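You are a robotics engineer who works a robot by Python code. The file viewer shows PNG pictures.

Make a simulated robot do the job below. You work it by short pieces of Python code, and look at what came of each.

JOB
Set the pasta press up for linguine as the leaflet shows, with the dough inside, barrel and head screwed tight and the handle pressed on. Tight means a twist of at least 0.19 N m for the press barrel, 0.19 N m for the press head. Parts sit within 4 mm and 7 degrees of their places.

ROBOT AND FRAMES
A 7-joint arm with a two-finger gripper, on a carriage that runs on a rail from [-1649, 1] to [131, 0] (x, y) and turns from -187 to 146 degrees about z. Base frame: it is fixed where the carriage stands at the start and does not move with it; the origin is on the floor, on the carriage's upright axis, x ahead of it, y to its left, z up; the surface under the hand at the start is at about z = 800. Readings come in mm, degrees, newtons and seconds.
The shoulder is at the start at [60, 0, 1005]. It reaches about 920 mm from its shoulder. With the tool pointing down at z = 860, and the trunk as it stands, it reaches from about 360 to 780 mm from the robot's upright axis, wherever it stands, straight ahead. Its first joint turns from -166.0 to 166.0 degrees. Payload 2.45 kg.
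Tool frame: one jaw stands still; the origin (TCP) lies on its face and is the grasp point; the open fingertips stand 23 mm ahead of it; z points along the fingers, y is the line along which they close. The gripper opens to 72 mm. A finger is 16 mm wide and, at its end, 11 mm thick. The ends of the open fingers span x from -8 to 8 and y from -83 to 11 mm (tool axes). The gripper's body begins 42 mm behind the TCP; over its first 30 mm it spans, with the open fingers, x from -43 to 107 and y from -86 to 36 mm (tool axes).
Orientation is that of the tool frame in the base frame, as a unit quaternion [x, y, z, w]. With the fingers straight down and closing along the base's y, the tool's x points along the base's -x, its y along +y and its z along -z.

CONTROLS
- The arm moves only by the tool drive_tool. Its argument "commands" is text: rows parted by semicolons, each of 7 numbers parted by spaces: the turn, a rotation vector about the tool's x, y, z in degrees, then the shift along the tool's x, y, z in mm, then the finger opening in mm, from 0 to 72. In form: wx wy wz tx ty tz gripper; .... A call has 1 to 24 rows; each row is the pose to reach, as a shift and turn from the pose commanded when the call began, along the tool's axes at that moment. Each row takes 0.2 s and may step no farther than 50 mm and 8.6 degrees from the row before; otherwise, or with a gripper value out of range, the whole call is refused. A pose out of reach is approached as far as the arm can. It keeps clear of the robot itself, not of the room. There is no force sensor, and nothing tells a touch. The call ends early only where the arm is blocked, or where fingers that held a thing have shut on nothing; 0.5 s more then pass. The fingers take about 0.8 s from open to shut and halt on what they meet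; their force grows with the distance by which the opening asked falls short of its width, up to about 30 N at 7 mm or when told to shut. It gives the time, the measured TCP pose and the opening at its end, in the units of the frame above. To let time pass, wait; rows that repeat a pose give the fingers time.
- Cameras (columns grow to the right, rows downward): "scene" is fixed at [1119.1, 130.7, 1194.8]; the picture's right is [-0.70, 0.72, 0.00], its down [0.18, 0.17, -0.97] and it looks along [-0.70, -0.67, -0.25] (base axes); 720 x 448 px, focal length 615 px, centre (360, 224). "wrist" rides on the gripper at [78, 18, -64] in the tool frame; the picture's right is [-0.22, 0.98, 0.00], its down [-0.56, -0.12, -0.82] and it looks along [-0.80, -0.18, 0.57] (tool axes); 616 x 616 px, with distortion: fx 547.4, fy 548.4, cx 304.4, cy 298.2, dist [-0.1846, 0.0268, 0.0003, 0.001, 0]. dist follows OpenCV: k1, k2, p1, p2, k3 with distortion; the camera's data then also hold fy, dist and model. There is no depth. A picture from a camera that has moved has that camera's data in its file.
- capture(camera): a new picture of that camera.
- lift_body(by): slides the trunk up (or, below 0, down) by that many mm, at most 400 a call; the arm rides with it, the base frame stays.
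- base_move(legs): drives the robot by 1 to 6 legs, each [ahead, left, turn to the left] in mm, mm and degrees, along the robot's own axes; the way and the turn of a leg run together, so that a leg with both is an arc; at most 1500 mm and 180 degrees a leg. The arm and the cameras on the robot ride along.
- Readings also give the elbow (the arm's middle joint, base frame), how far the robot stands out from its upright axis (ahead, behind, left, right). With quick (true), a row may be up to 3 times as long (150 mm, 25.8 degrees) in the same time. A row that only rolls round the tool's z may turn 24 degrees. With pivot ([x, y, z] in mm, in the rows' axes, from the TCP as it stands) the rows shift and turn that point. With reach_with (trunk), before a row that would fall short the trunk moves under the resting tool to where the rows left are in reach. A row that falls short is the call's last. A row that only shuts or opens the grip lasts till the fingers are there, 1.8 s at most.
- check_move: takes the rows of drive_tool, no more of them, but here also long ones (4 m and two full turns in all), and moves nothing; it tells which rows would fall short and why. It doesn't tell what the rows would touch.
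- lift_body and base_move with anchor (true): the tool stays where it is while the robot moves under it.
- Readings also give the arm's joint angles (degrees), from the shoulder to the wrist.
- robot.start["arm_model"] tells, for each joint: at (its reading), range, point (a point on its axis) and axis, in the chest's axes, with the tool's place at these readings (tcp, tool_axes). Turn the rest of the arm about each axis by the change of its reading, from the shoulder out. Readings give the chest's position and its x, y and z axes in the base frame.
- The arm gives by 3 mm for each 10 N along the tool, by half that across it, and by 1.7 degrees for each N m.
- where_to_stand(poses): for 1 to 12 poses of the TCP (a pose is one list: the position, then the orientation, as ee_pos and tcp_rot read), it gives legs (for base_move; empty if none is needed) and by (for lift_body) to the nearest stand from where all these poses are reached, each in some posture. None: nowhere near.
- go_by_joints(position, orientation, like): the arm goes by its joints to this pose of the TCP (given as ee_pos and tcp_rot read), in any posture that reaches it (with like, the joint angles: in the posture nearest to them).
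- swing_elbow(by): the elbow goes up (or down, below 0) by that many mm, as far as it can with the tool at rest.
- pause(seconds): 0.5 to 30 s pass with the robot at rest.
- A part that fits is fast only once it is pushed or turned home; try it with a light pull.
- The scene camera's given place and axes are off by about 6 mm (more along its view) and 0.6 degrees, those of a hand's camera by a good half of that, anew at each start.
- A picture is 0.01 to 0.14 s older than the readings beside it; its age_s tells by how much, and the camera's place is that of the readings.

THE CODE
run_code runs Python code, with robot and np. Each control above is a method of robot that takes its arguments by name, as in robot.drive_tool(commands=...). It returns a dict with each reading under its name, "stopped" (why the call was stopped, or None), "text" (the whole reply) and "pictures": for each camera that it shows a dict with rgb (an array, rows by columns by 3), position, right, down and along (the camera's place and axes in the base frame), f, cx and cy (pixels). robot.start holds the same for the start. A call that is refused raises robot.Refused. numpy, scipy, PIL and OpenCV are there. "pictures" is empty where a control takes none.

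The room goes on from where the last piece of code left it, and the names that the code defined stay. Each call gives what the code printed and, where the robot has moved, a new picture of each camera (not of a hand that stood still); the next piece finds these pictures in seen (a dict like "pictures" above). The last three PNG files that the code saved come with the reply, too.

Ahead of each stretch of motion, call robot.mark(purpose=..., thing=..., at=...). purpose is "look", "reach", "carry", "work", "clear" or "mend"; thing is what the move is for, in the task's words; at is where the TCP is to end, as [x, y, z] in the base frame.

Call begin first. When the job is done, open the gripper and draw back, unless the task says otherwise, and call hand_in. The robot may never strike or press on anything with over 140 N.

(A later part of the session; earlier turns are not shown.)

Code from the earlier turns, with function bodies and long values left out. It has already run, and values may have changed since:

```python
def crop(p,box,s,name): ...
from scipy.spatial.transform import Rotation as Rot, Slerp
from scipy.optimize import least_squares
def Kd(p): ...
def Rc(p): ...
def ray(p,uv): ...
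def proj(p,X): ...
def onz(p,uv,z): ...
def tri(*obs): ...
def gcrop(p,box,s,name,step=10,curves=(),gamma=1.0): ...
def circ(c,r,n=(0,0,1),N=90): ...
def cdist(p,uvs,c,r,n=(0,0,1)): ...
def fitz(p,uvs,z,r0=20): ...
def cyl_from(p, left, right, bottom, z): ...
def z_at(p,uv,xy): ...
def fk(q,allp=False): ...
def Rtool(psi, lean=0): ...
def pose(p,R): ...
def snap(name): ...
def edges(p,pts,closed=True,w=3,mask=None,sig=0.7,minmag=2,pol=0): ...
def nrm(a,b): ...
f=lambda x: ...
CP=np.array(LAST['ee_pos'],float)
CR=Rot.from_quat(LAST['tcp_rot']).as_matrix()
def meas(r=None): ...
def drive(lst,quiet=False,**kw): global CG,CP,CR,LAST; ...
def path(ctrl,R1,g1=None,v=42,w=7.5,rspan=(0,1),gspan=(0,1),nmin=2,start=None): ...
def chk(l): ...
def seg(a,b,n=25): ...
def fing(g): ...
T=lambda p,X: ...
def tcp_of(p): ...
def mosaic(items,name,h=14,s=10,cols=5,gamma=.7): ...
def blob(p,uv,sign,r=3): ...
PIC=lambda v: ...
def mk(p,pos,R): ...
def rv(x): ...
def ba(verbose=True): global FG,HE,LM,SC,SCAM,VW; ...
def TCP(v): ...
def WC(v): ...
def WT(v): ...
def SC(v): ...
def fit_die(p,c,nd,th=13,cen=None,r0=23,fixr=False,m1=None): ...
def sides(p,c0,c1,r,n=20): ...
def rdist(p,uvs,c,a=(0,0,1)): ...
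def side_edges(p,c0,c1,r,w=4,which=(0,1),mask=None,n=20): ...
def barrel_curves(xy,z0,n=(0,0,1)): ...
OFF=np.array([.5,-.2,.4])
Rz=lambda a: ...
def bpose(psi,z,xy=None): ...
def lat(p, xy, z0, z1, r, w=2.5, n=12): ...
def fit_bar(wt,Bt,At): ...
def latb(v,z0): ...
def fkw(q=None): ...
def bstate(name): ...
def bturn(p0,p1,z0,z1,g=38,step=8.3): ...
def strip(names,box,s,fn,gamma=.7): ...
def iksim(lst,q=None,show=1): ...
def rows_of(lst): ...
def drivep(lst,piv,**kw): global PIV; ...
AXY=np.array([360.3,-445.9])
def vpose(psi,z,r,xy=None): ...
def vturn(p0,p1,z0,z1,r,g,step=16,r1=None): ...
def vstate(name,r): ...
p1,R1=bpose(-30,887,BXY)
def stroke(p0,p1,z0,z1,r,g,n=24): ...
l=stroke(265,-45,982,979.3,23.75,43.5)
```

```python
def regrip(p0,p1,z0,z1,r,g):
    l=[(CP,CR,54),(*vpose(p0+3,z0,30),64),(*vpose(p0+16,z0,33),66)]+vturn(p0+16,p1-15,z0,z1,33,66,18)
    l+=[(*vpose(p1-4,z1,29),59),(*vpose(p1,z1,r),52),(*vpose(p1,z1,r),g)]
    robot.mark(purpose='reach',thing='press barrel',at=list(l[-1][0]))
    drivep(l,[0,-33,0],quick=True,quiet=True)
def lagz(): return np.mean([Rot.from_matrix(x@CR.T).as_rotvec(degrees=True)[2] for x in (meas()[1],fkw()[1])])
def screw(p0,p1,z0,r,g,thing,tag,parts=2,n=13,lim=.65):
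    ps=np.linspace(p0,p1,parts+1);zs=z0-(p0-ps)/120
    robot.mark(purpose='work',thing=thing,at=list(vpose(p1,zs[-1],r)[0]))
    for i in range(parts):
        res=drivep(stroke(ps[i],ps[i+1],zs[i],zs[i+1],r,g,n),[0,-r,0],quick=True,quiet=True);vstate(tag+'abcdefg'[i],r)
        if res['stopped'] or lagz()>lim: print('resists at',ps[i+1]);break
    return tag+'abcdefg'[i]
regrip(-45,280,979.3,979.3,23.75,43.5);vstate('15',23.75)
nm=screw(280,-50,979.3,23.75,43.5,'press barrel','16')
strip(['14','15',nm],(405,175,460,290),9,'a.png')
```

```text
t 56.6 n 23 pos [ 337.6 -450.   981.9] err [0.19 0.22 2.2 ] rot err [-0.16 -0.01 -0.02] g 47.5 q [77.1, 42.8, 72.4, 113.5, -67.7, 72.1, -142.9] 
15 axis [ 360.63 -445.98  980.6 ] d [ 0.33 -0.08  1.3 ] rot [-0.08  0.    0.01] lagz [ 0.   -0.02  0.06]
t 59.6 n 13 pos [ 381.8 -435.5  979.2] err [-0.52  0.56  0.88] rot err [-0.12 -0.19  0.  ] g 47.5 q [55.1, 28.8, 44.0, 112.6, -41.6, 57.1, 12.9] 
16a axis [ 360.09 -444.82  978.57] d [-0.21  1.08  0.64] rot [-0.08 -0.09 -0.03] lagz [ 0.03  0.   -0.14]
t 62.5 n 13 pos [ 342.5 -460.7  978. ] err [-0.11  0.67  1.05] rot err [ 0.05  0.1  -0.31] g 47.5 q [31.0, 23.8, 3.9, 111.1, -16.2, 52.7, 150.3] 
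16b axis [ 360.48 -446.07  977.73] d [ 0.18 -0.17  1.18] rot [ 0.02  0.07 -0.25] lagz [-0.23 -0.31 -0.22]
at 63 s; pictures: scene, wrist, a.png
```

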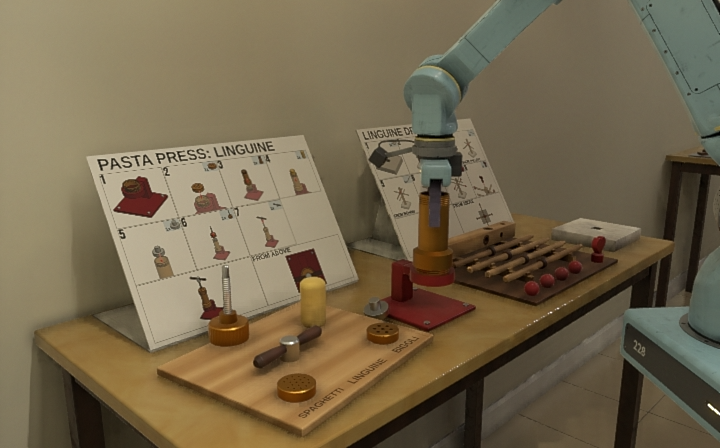

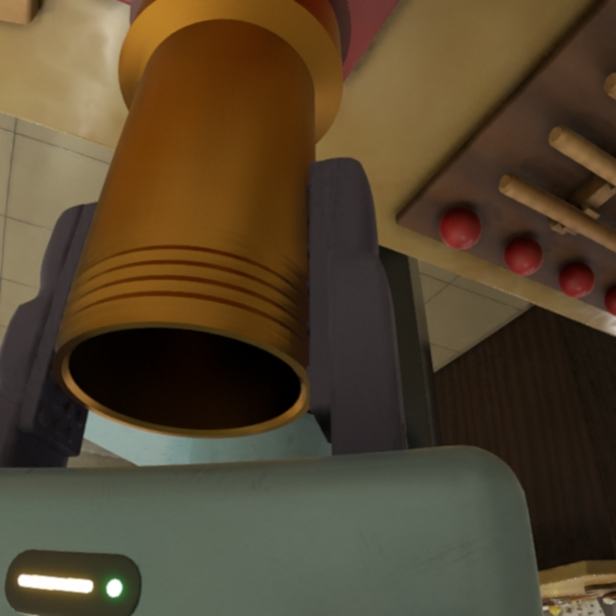

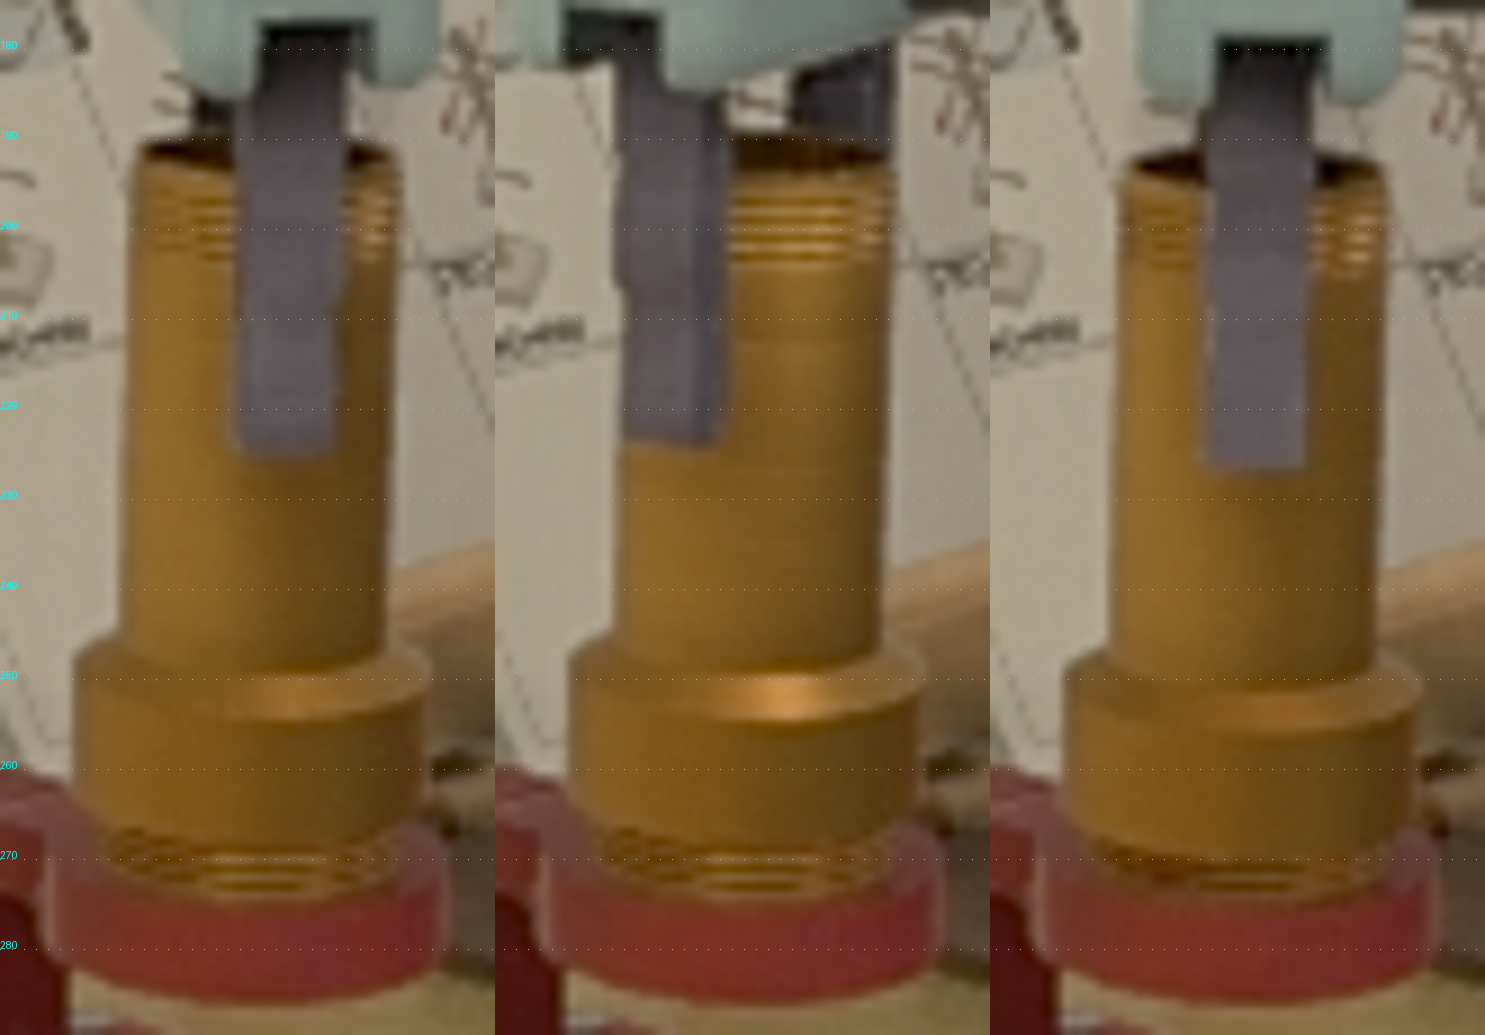

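```python
regrip(-50,280,976.55,976.55,23.75,43.5);vstate('17',23.75)
nm=screw(280,-50,976.55,23.75,43.5,'press barrel','18',parts=3,n=9,lim=.6)
strip(['16b','17',nm],(405,175,460,290),9,'a.png')
```

```text
t 68.2 n 23 pos [ 337.7 -449.8  978.3] err [0.29 0.42 1.35] rot err [-0.07 -0.09 -0.02] g 47.5 q [77.5, 43.7, 73.3, 113.7, -69.0, 72.7, -142.2] 
17 axis [ 360.22 -445.97  977.87] d [-0.08 -0.07  1.32] rot [-0.11 -0.01  0.03] lagz [ 0.06 -0.02  0.06]
t 70.4 n 9 pos [ 364.4 -420.8  977.3] err [-0.52  1.91  1.27] rot err [-0.01 -0.11 -0.1 ] g 47.5 q [66.1, 31.8, 57.4, 116.5, -50.8, 59.3, -35.2] 
18a axis [ 359.83 -445.03  976.76] d [-0.47  0.87  1.13] rot [ 0.02 -0.09 -0.08] lagz [-0.06 -0.1  -0.08]
t 72.7 n 9 pos [ 380.2 -456.9  977.6] err [-1.17  1.07  2.48] rot err [-0.1  -0.06  0.26] g 47.5 q [46.4, 28.0, 30.8, 108.6, -34.0, 56.5, 58.8] 
18b axis [ 360.06 -445.6   978.  ] d [-0.24  0.3   3.28] rot [-0.12  0.01  0.24] lagz [0.3  0.26 0.17]
t 74.9 n 9 pos [ 342.3 -461.8  976. ] err [-0.31 -0.43  1.8 ] rot err [-0.05 -0.1   0.31] g 48.0 q [31.8, 24.0, 5.0, 111.2, -16.6, 52.2, 150.6] 
18c axis [ 360.94 -446.87  975.72] d [ 0.64 -0.97  1.92] rot [-0.12 -0.11  0.28] lagz [0.32 0.31 0.22]
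at 75 s; pictures: scene, wrist, a.png
```

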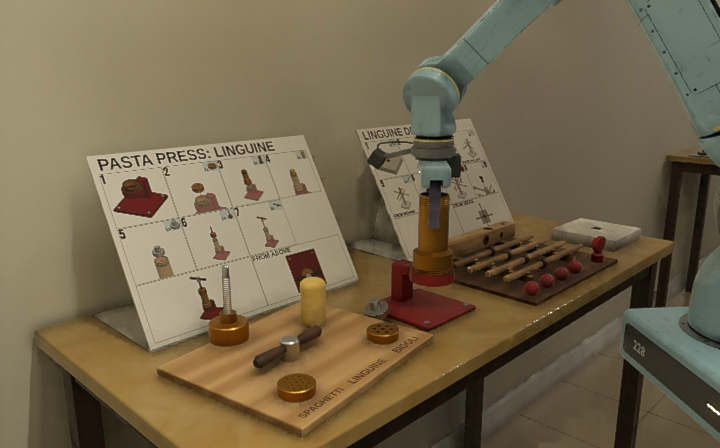

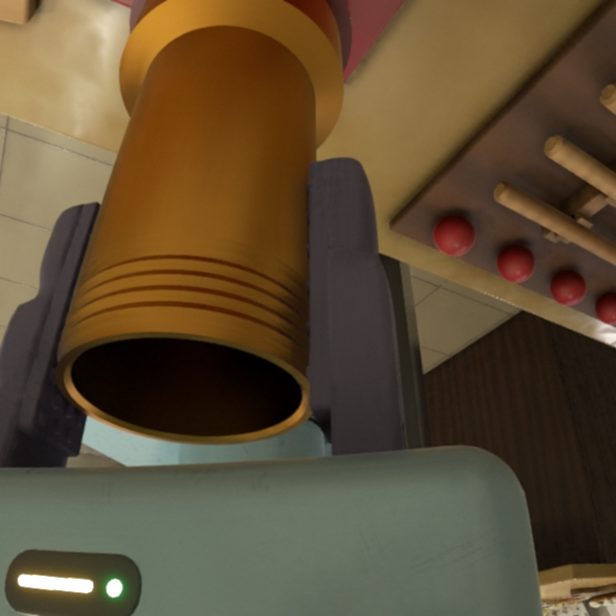

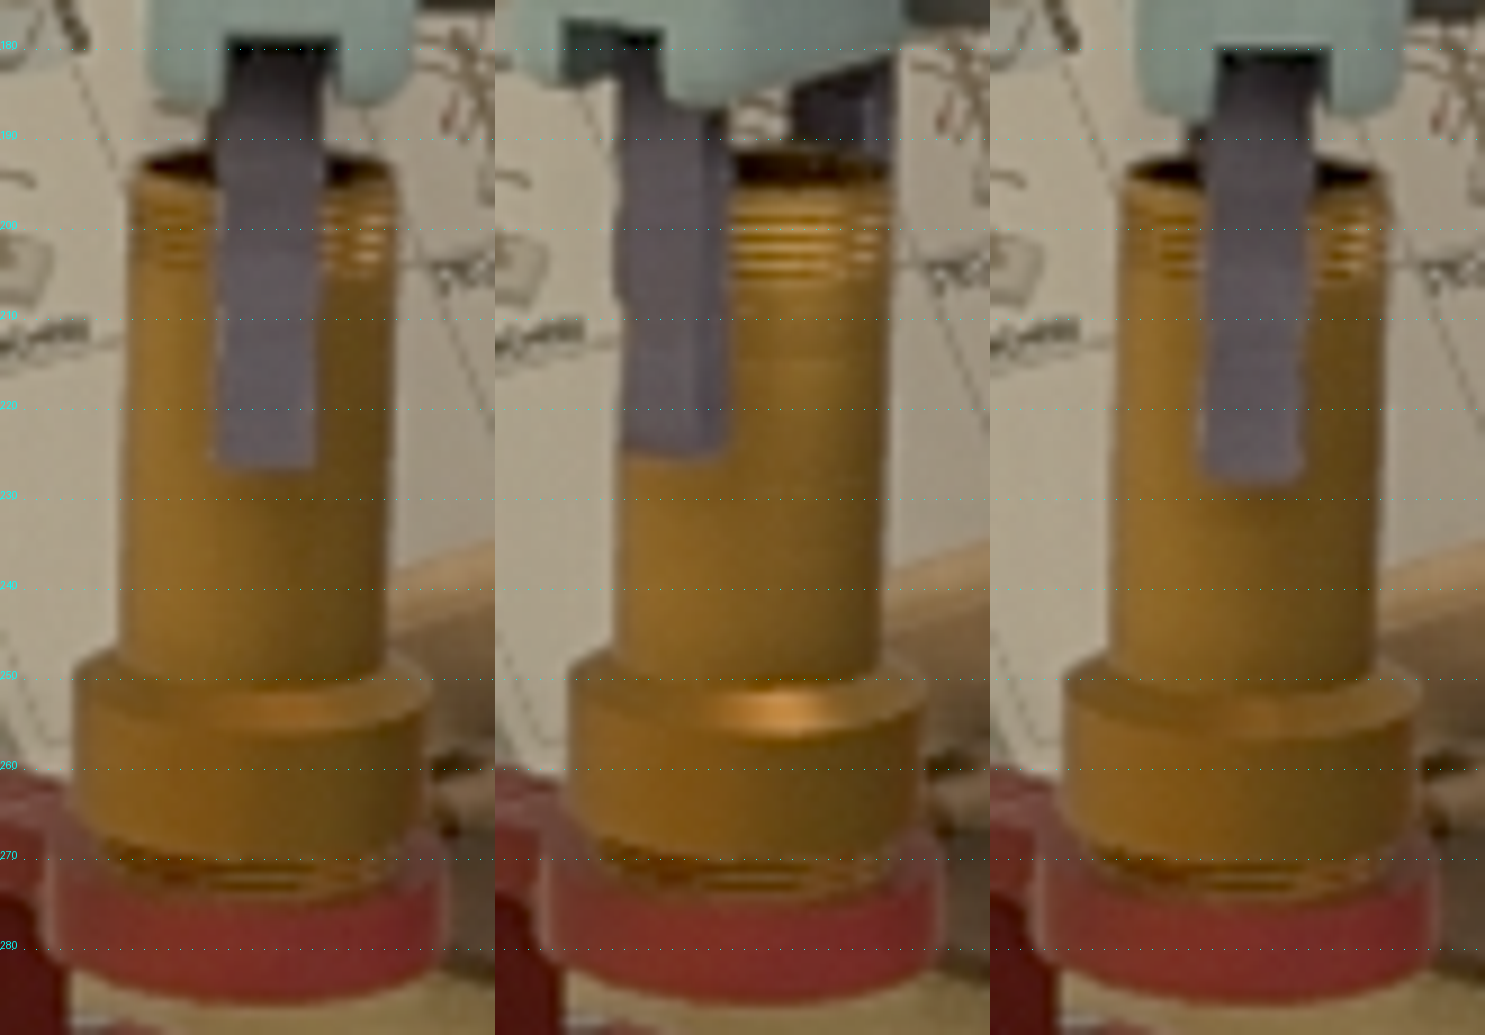

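```python
l=[(CP,CR,36)]+[(*vpose(p,974.5,23.55),36) for p in (-54,-59,-64,-67,-68)]
robot.mark(purpose='work',thing='press barrel',at=list(l[-1][0]))
drivep(l,[0,-23.6,0]);vstate('19',23.55)
strip(['17','18a','18b','18c','19'],(410,185,455,290),7,'a.png')
```

```text
t 76.4 n 6 pos [ 338.8 -455.1  975.6] err [-0.16 -0.18  0.7 ] rot err [-0.16 -0.03  1.1 ] g 47.3 q [26.4, 23.0, -2.2, 112.8, -12.3, 51.3, 163.9] 
["joints allow a turn about the tool's z of: [130.0, -360.0]"]
19 axis [ 360.01 -445.99  975.84] d [-0.29 -0.09  1.34] rot [-0.18 -0.03  1.15] lagz [1.25 1.1  1.12]
at 76 s; pictures: scene, wrist, a.png
```

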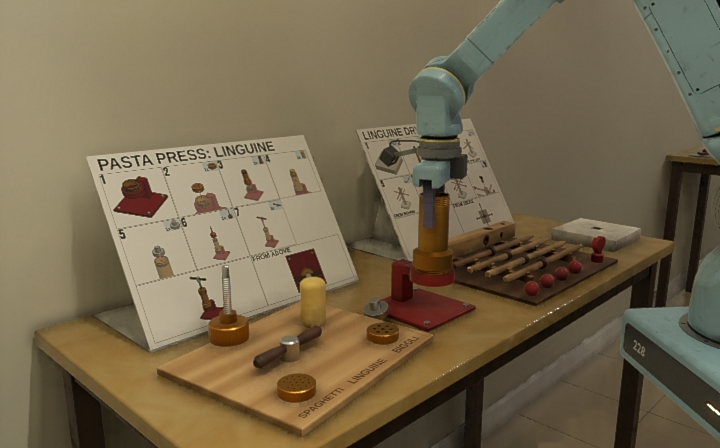

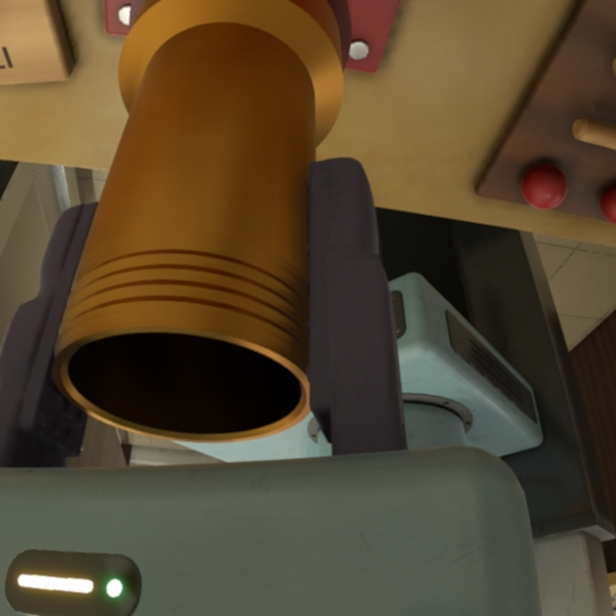

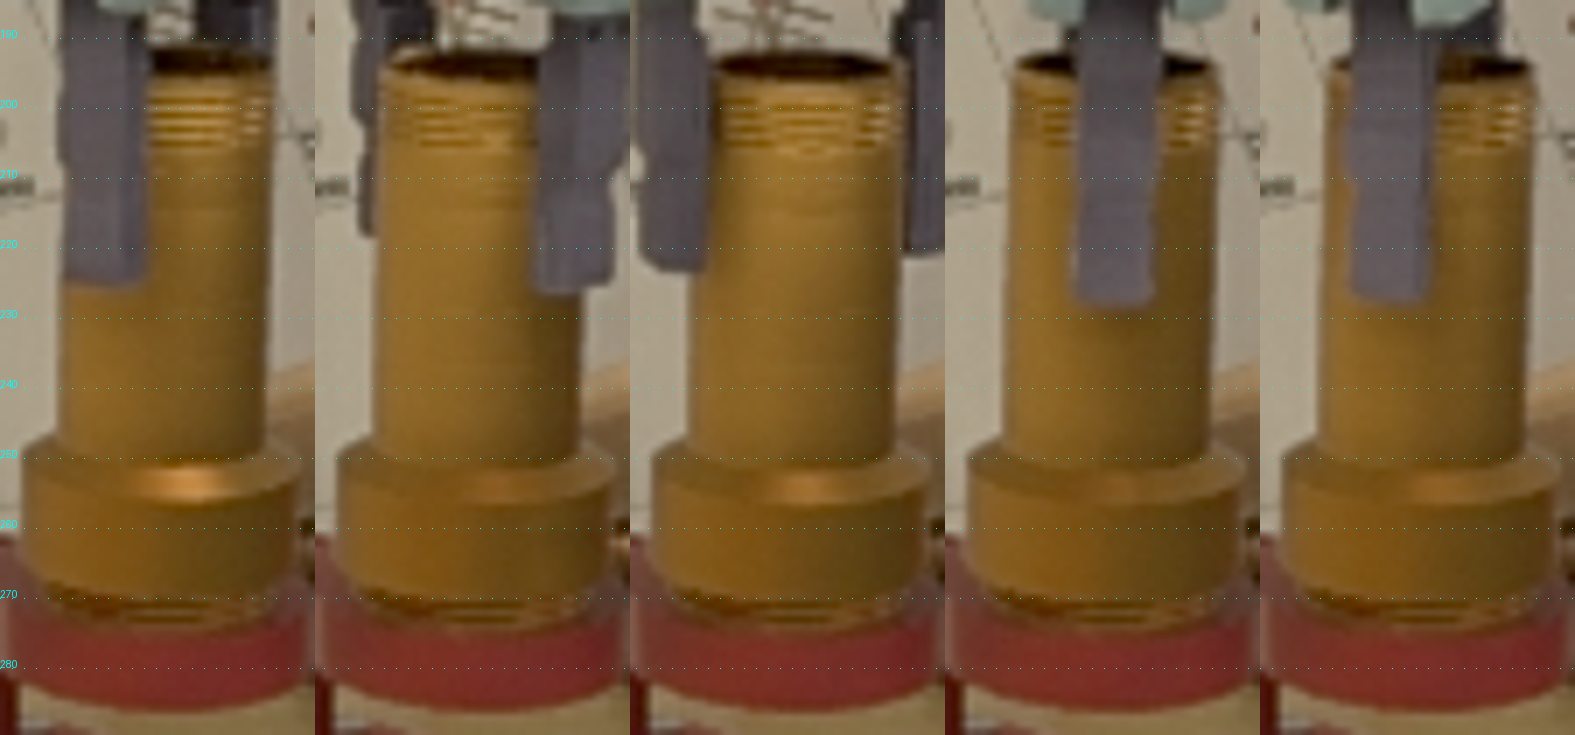

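```python
sc=SC('S')
def fit_cyl(V,x,ws=(5,3)):
    x=np.array(x,float)
    for w in ws:
        E=[side_edges(p,[*x[:2],a],[*x[:2],b],x[2],w if p['f']<600 else 2,mask=m) for p,a,b,m in V]
        s=least_squares(lambda x:np.concatenate([(rdist(p[0],e,[*x[:2],850])-x[2])*300/np.linalg.norm(p[0]['position']-[*x[:2],p[1]]) for p,e in zip(V,E) if len(e)]),x,loss='soft_l1',f_scale=.3);x=s.x
    print(x,[len(e) for e in E],[float(np.median(rdist(p[0],e,[*x[:2],850])).round(2)) for p,e in zip(V,E) if len(e)],s.fun.std());return x
DG=fit_cyl([(sc,822,870,None),(WC('3'),820,870,None),(WC('4'),820,860,lambda u,m:u[1]<455),(WC('6'),820,870,lambda u,m:u[0]<305)],[540.5,-531,19])
print(z_at(sc,(312,280.5),DG[:2]))
dc=lambda:[circ([*DG[:2],z],r) for z,r in ((809.4,DG[2]-4),(814,DG[2]),(874,DG[2]),(878.6,DG[2]-4))]
gcrop(WC('3'),(170,270,290,420),7,'a.png',curves=dc(),gamma=.8)
# barrel mouth, from all upright wrist views
V=[(WC(k),915,980,lambda u,m:(u[0]<200 and 120<u[1]<200) or (145<u[1]<158)) for k in ('17','18a','18b','18c','19','16b')]
BX=fit_cyl(V,[*AXY,23.6])
gcrop(WC('19'),(20,220,360,470),4,'b.png',step=20,curves=[circ([*BX[:2],998],23),circ([*BX[:2],997],20.5),circ([*BX[:2],998],21.5)],gamma=.5)
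gcrop(SC('18b'),(405,175,460,290),9,'c.png',curves=barrel_curves(BX[:2],881.3)[:4],gamma=.7)
```

```text
[ 541.26 -531.38   18.98] [38, 40, 40, 19] [19.13, 18.98, 18.92, 18.91] 0.17412542583102278
[ 541.45 -531.55  878.8 ]
[ 359.69 -446.08   23.79] [8, 8, 2, 8, 8, 8] [23.8, 23.87, 23.84, 23.87, 23.24, 23.86] 0.49802083442991185
at 76 s; pictures: a.png, b.png, c.png
```

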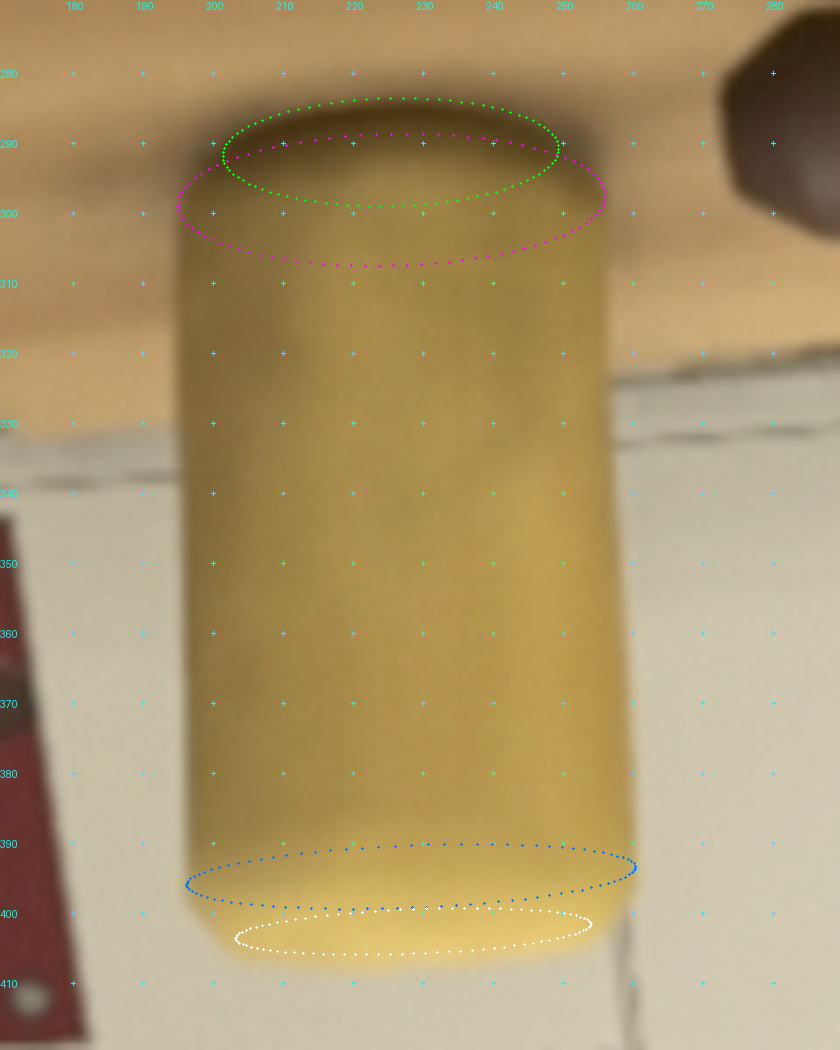

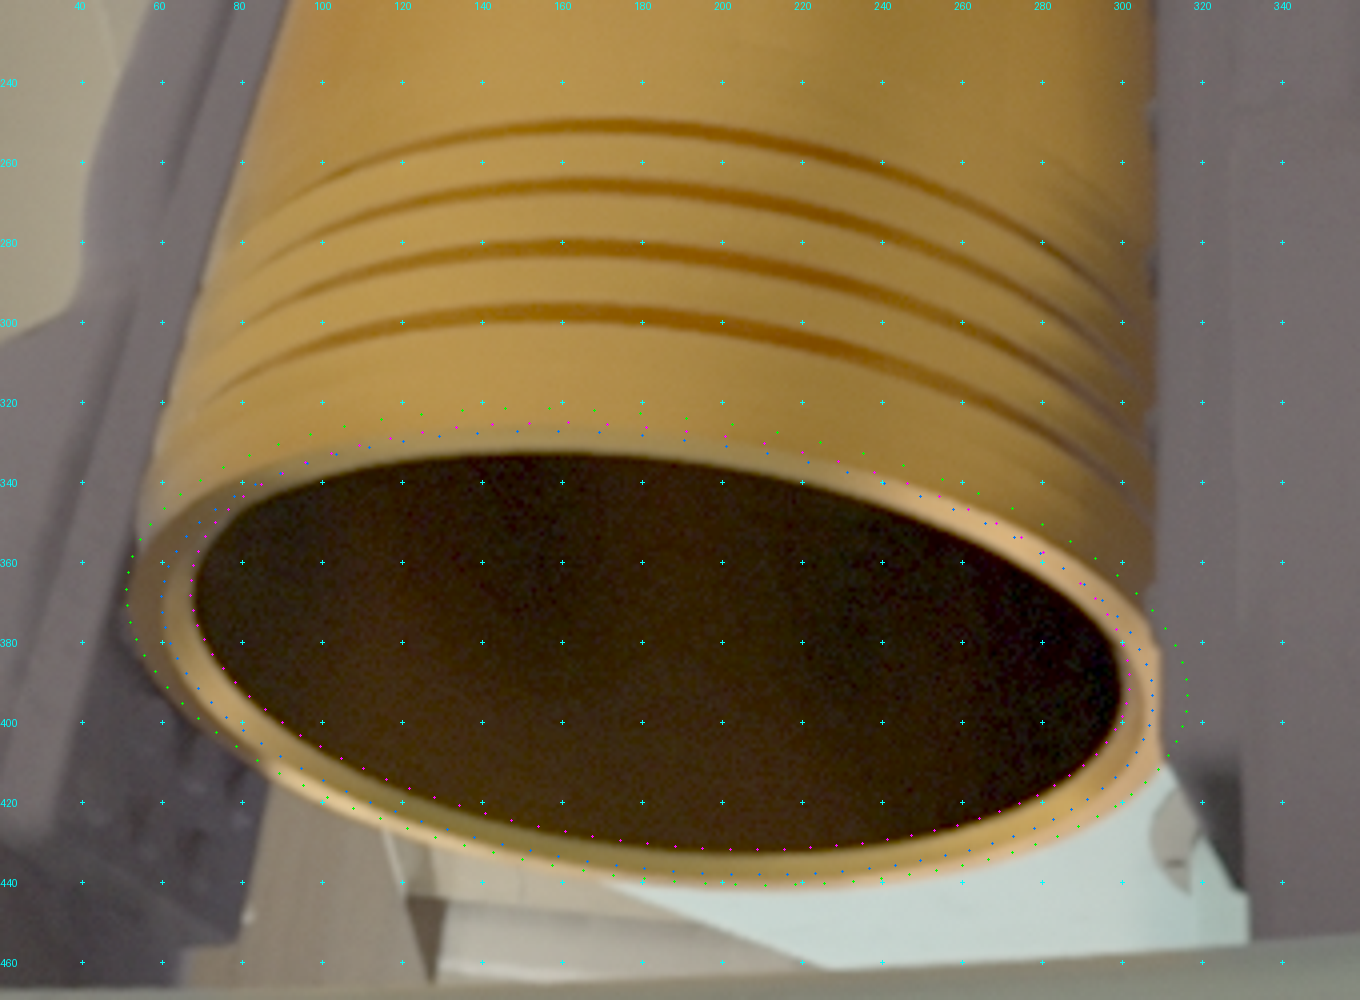

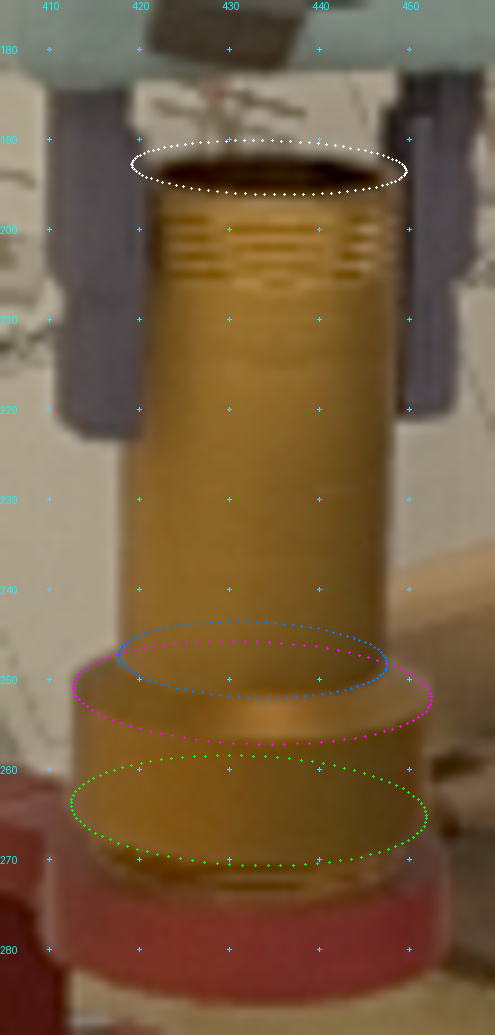

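```python
OFF=np.array([.2,-.3,-.4]);AXY=np.array([360.2,-446.0])
robot.mark(purpose='clear',thing='press barrel',at=list(vpose(-60,1035,31)[0]))
drive([(CP,CR,58)],quiet=True);vstate('20',23.55)
gp,Rg=vpose(30,879.4-12.5+23,19.7,DG[:2]);yg=Rg[:,1]
l0=[(*vpose(-67,980,28),62),(*vpose(-62,1003,31),62),(*vpose(-55,1030,31),62)]
l1=path([l0[-1][0]+[0,0,45],gp+yg*9+[-30,15,200],gp+yg*9+[0,0,70],gp+yg*7+[0,0,16]],Rg,56,start=l0[-1],v=38,w=8.4,rspan=(0,.95))
l2=[(gp+yg*4+[0,0,4],Rg,52),(gp,Rg,48),(gp,Rg,45),(gp,Rg,32)]
l=l0+l1+l2
for p,R,g in l[:12]: print(p,np.linalg.norm((p-R[:,1]*30)[:2]-AXY).round())
if chk(l) and len(l)<=24:
    robot.mark(purpose='reach',thing='dough',at=list(gp))
    drive(l);vstate('21',19)
```

```text
t 77.0 n 1 pos [ 338.6 -454.9  976. ] err [-0.36  0.02  1.1 ] rot err [-0.22 -0.13  0.02] g 57.4 q [26.1, 23.0, -2.5, 112.8, -12.1, 51.3, 164.9] 
20 axis [ 360.36 -446.11  976.08] d [-0.24 -0.31  0.78] rot [-0.2  -0.05  0.02] lagz [ 0.04  0.02 -0.  ]
[ 334.63 -457.24  979.6 ] 2.0
[ 333.03 -460.85 1002.6 ] 1.0
[ 335.01 -464.08 1029.6 ] 1.0
[ 335.34 -464.22 1032.67] 1.0
[ 339.63 -465.96 1040.6 ] 3.0
[ 351.51 -470.8  1049.09] 14.0
[ 370.68 -478.64 1055.31] 32.0
[ 396.2  -489.11 1057.82] 56.0
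[ 423.58 -500.38 1055.6 ] 81.0
[ 450.31 -511.44 1048.92] 106.0
[ 475.76 -522.02 1037.89] 130.0
[ 499.16 -531.8  1022.46] 151.0
23 every row is in reach
t 82.9 n 23 pos [ 553.5 -548.1  889.9] err [2.19 0.64 0.4 ] rot err [0.   0.   0.02] g 31.9 q [22.1, 53.7, 17.4, 71.4, -35.0, 67.5, 88.6] 
["joints allow a turn about the tool's z of: [180.0, -270.0]"]
21 axis [ 543.29 -531.57  889.82] d [ 1.68  0.41 -0.08] rot [0.1  0.05 0.15] lagz [0.2  0.02 0.24]
at 83 s; pictures: scene, wrist
```

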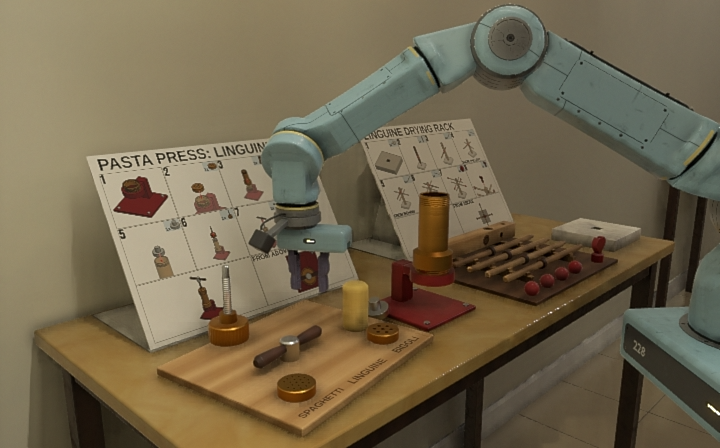

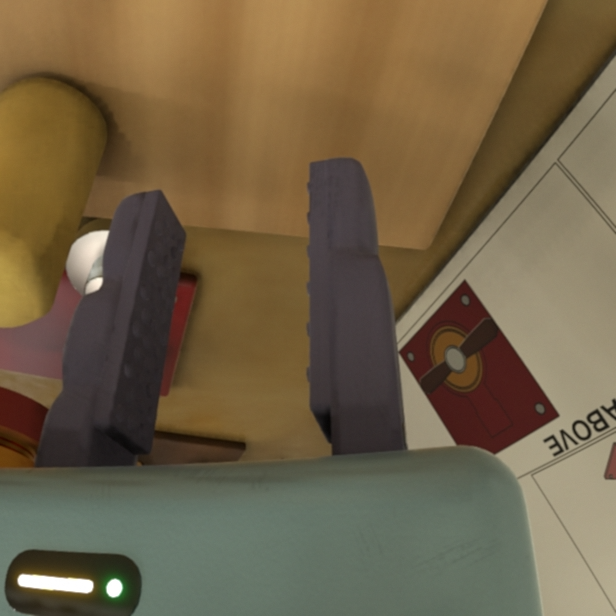

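```python
strip(['20','21'],(200,230,490,410),3,'a.png')
s21=SC('21');w21=WC('21')
d0=cyl_from(s21,342,367.5,331.5,809.4);print(d0)
DG2=fit_cyl([(s21,822,870,None),(w21,820,845,lambda u,m:u[1]<210)],d0,ws=(8,3))
print(w21['tR'].T@([*DG2[:2],879]-w21['tp']))
dc=lambda D:[circ([*D[:2],z],r) for z,r in ((809.4,15),(814,19),(875,19),(879.4,15))]
gcrop(s21,(280,240,400,345),10,'b.png',curves=dc(DG2),gamma=.8)
gcrop(w21,(0,50,300,400),3.5,'c.png',step=20,curves=dc(DG2),gamma=.8)
for p,R,g in l[-10:]: print(Rg.T@(p-gp),round(g,1),Rot.from_matrix(R@Rg.T).as_rotvec(degrees=True))
```

```text
[ 503.84 -478.67   19.27]
[ 503.06 -478.82   19.35] [40, 5] [19.36, 19.32] 0.2852708992362309
[ -7.45 -84.35  10.74]
[-12.51  -8.86 -89.53] 57.4 [  0.    0.  -16.3]
[ -5.28   0.68 -64.55] 56.9 [ 0.    0.   -8.84]
[ -1.72   5.27 -43.7 ] 56.5 [ 0.    0.   -3.02]
[ -0.35   6.87 -28.37] 56.2 [ 0.  0. -0.]
[ -0.02   7.08 -19.09] 56.1 [ 0.  0. -0.]
[  0.   7. -16.] 56.0 [ 0.  0. -0.]
[-0.  4. -4.] 52 [0. 0. 0.]
[0. 0. 0.] 48 [0. 0. 0.]
[0. 0. 0.] 45 [0. 0. 0.]
[0. 0. 0.] 32 [0. 0. 0.]
at 83 s; pictures: a.png, b.png, c.png
```

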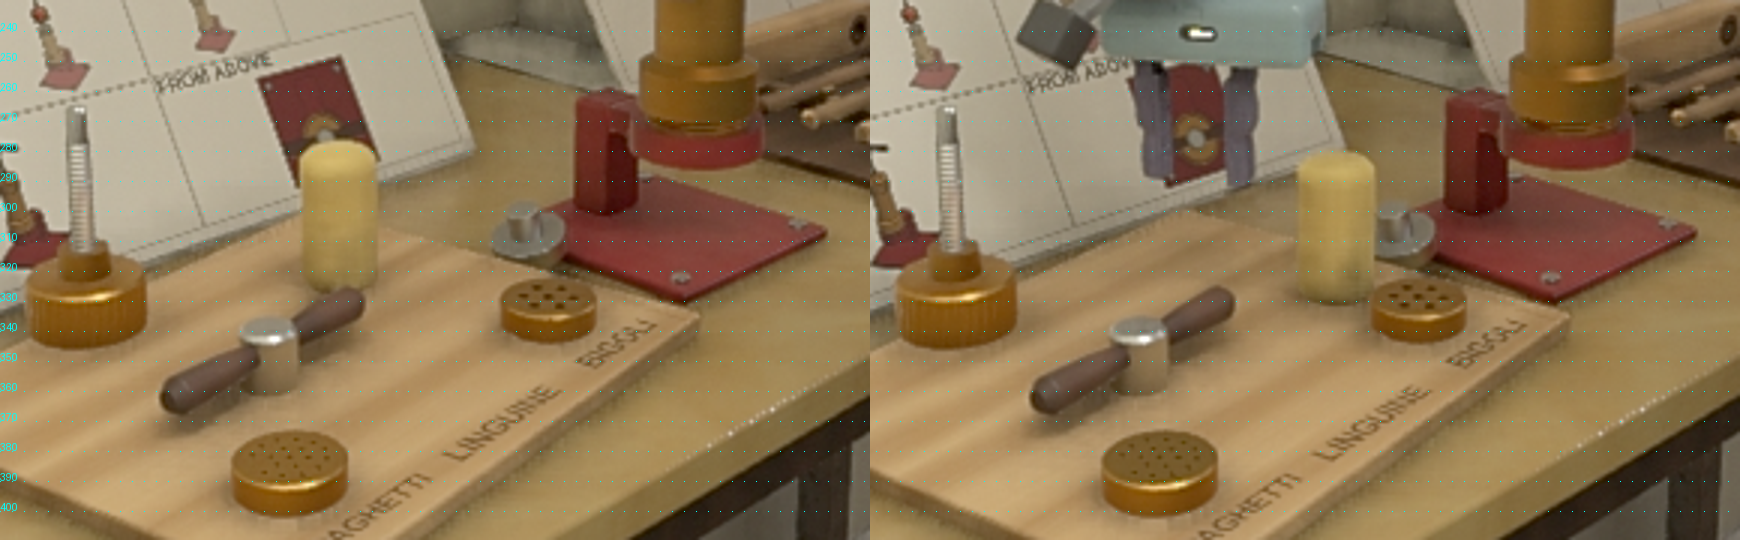

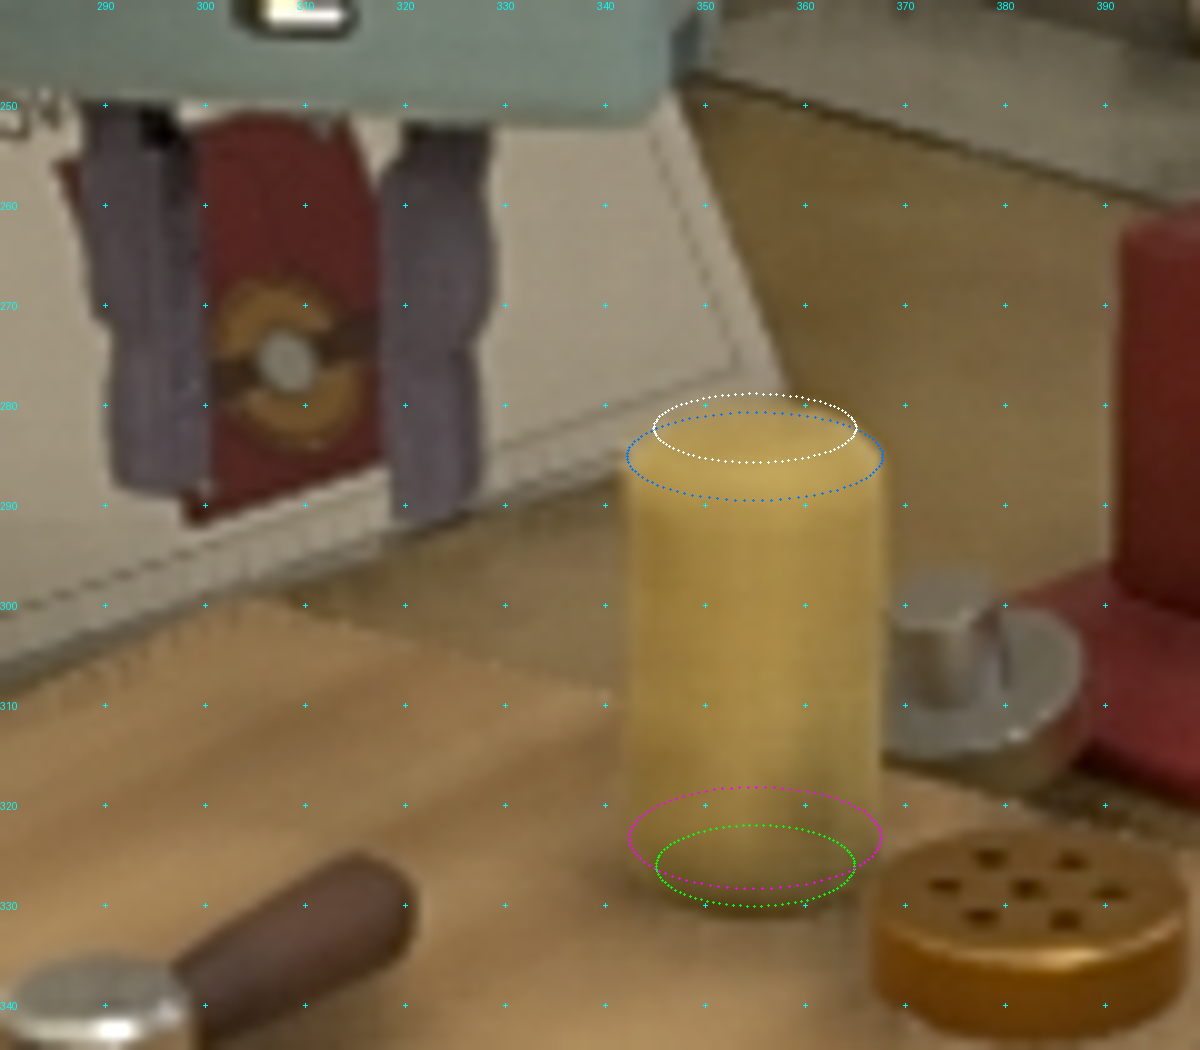

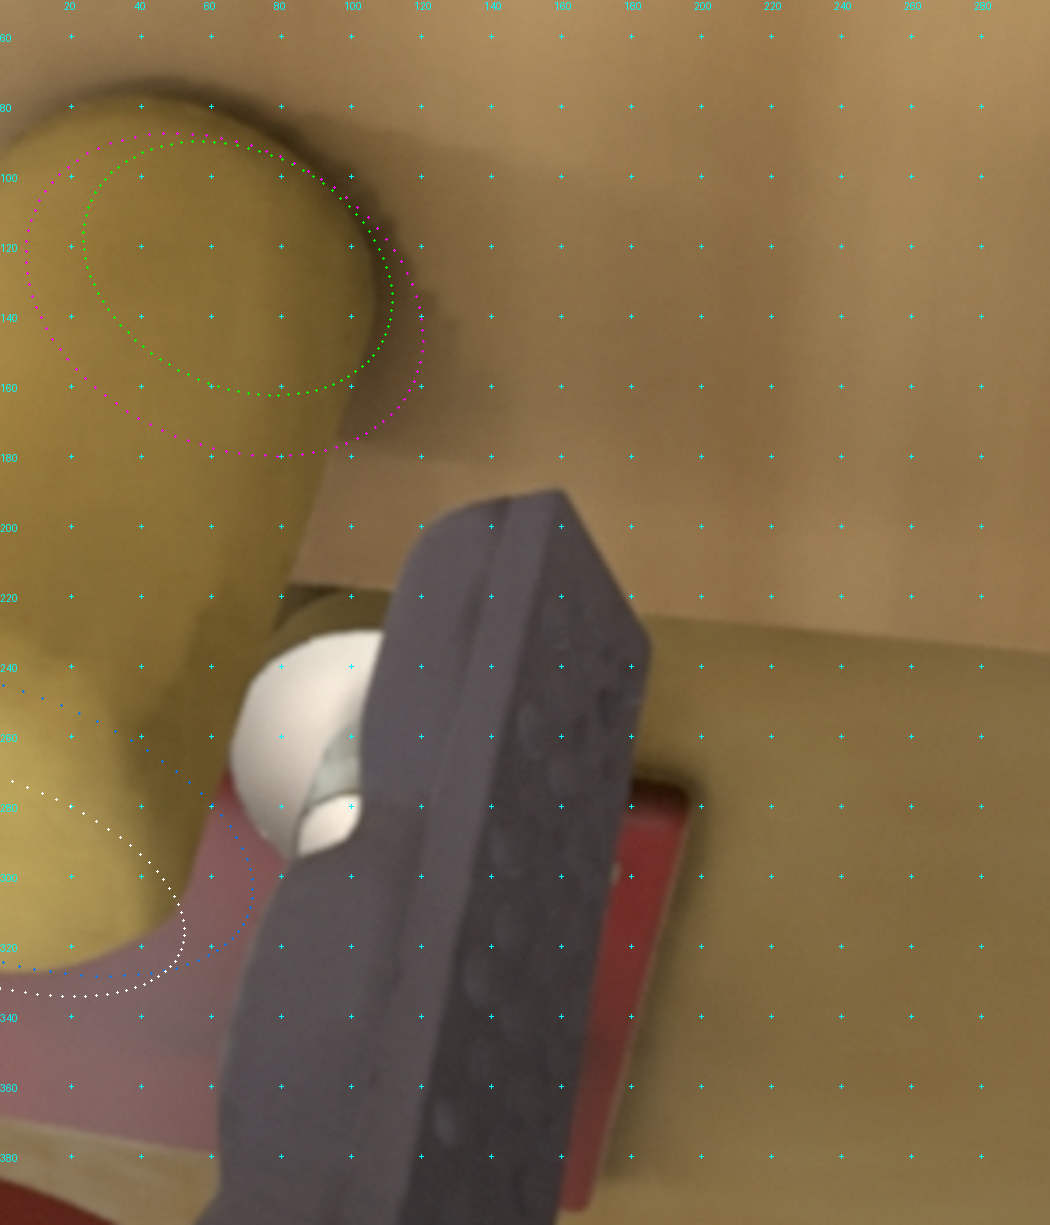

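```python
ew=np.array([(101,163),(96,177),(88,200),(80,223),(62,280)],float)
es=side_edges(s21,[*DG2[:2],822],[*DG2[:2],870],19.3,2)
s=least_squares(lambda x:np.r_[(rdist(w21,ew,[*x,850])-19)*5,rdist(s21,es,[*x,850])-19.2],DG2[:2]);print(s.x)
DG2=fit_cyl([(s21,822,870,None),(w21,818,872,None)],[*s.x,19],ws=(4,3))
print(w21['tR'].T@([*DG2[:2],879]-w21['tp']),w21['tp']-CP)
gcrop(w21,(0,50,300,400),3.5,'c.png',step=20,curves=dc(DG2),gamma=.8)
mosaic([(k,w21,proj(w21,LM[k])[0]) for k in ('lf1','lf2','lf3','lf4','lfc')],'a.png',h=14,s=10,cols=5)
```

```text
[ 507.01 -474.94]
[ 507.42 -474.46   19.2 ] [40, 19] [19.22, 19.2] 0.23397898922564772
[ -1.48 -85.92  10.74] [0.63 0.75 0.06]
at 83 s; pictures: c.png, a.png
```

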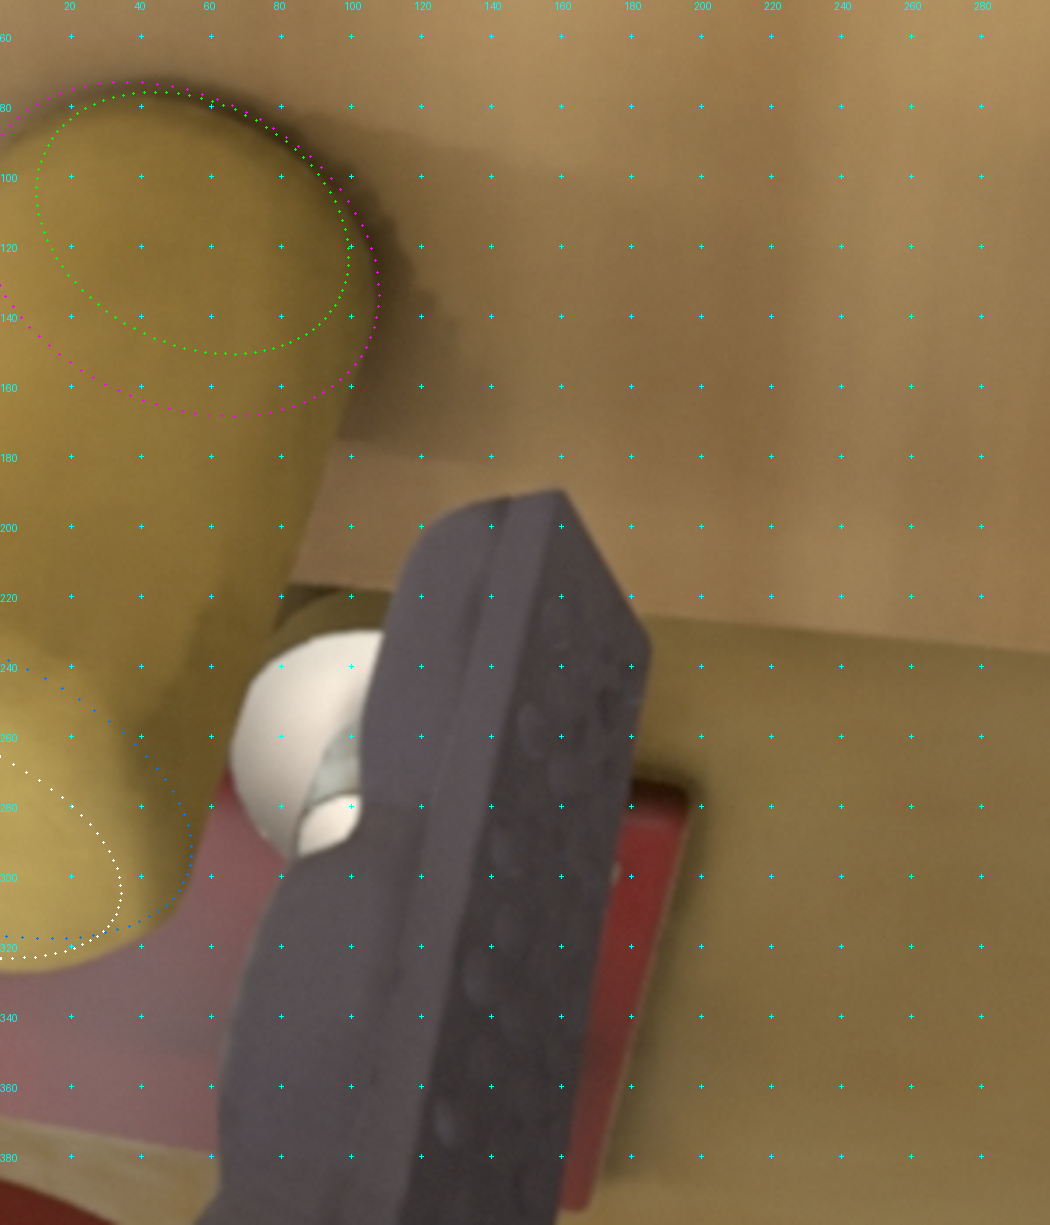

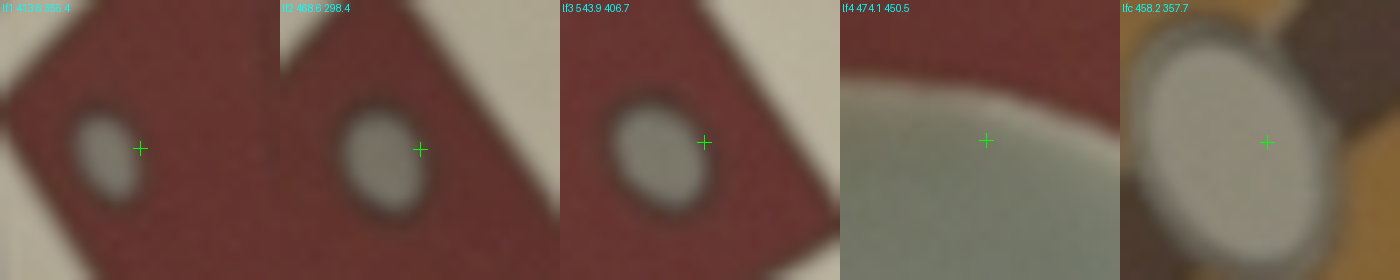

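```python
its=[]
for v in ('6','11','13','15','17','18a','18b','19','20','21'):
    w=WC(v)
    for k,sg,sz in (('lf1',1,2),('lf2',1,2),('lf3',1,2),('lf4',1,2),('lfc',1,6),('big',-1,2),('bolt_near',1,4),('bolt_right',1,4),('bolt_far',1,4)):
        X=LM[k];d=(X-w['position'])@w['along']
        if d<50:continue
        xc=(X-w['position'])@Rc(w)
        if np.hypot(*xc[:2])/xc[2]>.9:continue
        uv=proj(w,X)[0]
        if not(14<uv[0]<602 and 14<uv[1]<440):continue
        if 300<uv[0]<400 and uv[1]>150:continue
        if v not in('21',) and 70<uv[0]<340 and (uv[1]<300 or v!='6'):continue
        b=blob(w,uv,sg,max(2.5,sz*547/d*1.3));its.append((v+' '+k,w,b));print(v,k,np.array(b)-uv)
mosaic(its,'a.png',h=12,s=9,cols=7)
```

```text
6 lf1 [-8.61 11.51]
6 lf2 [ 0.11 -0.49]
6 lf3 [11.41 10.47]
6 lfc [  6.82 -12.92]
6 big [-1.12 -0.8 ]
6 bolt_near [-1.05 -1.17]
11 lf1 [-2.26  1.11]
11 lf3 [-3.96  0.69]
11 lfc [-2.31  1.13]
11 big [-1.94  2.4 ]
15 bolt_right [-1.92  3.39]
17 bolt_right [-0.27  0.86]
18a lf2 [-8.48  6.49]
18a big [-3.74  3.3 ]
18a bolt_near [-1.3  2.9]
18b lf1 [-0.99  3.07]
19 bolt_right [0.97 3.92]
20 bolt_right [0.33 4.6 ]
21 lf1 [-3.29  0.83]
21 lf2 [-3.69  1.23]
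21 lf3 [-4.36  1.37]
21 lfc [-3.66  0.6 ]
21 bolt_far [11.63 11.83]
at 83 s; pictures: a.png
```

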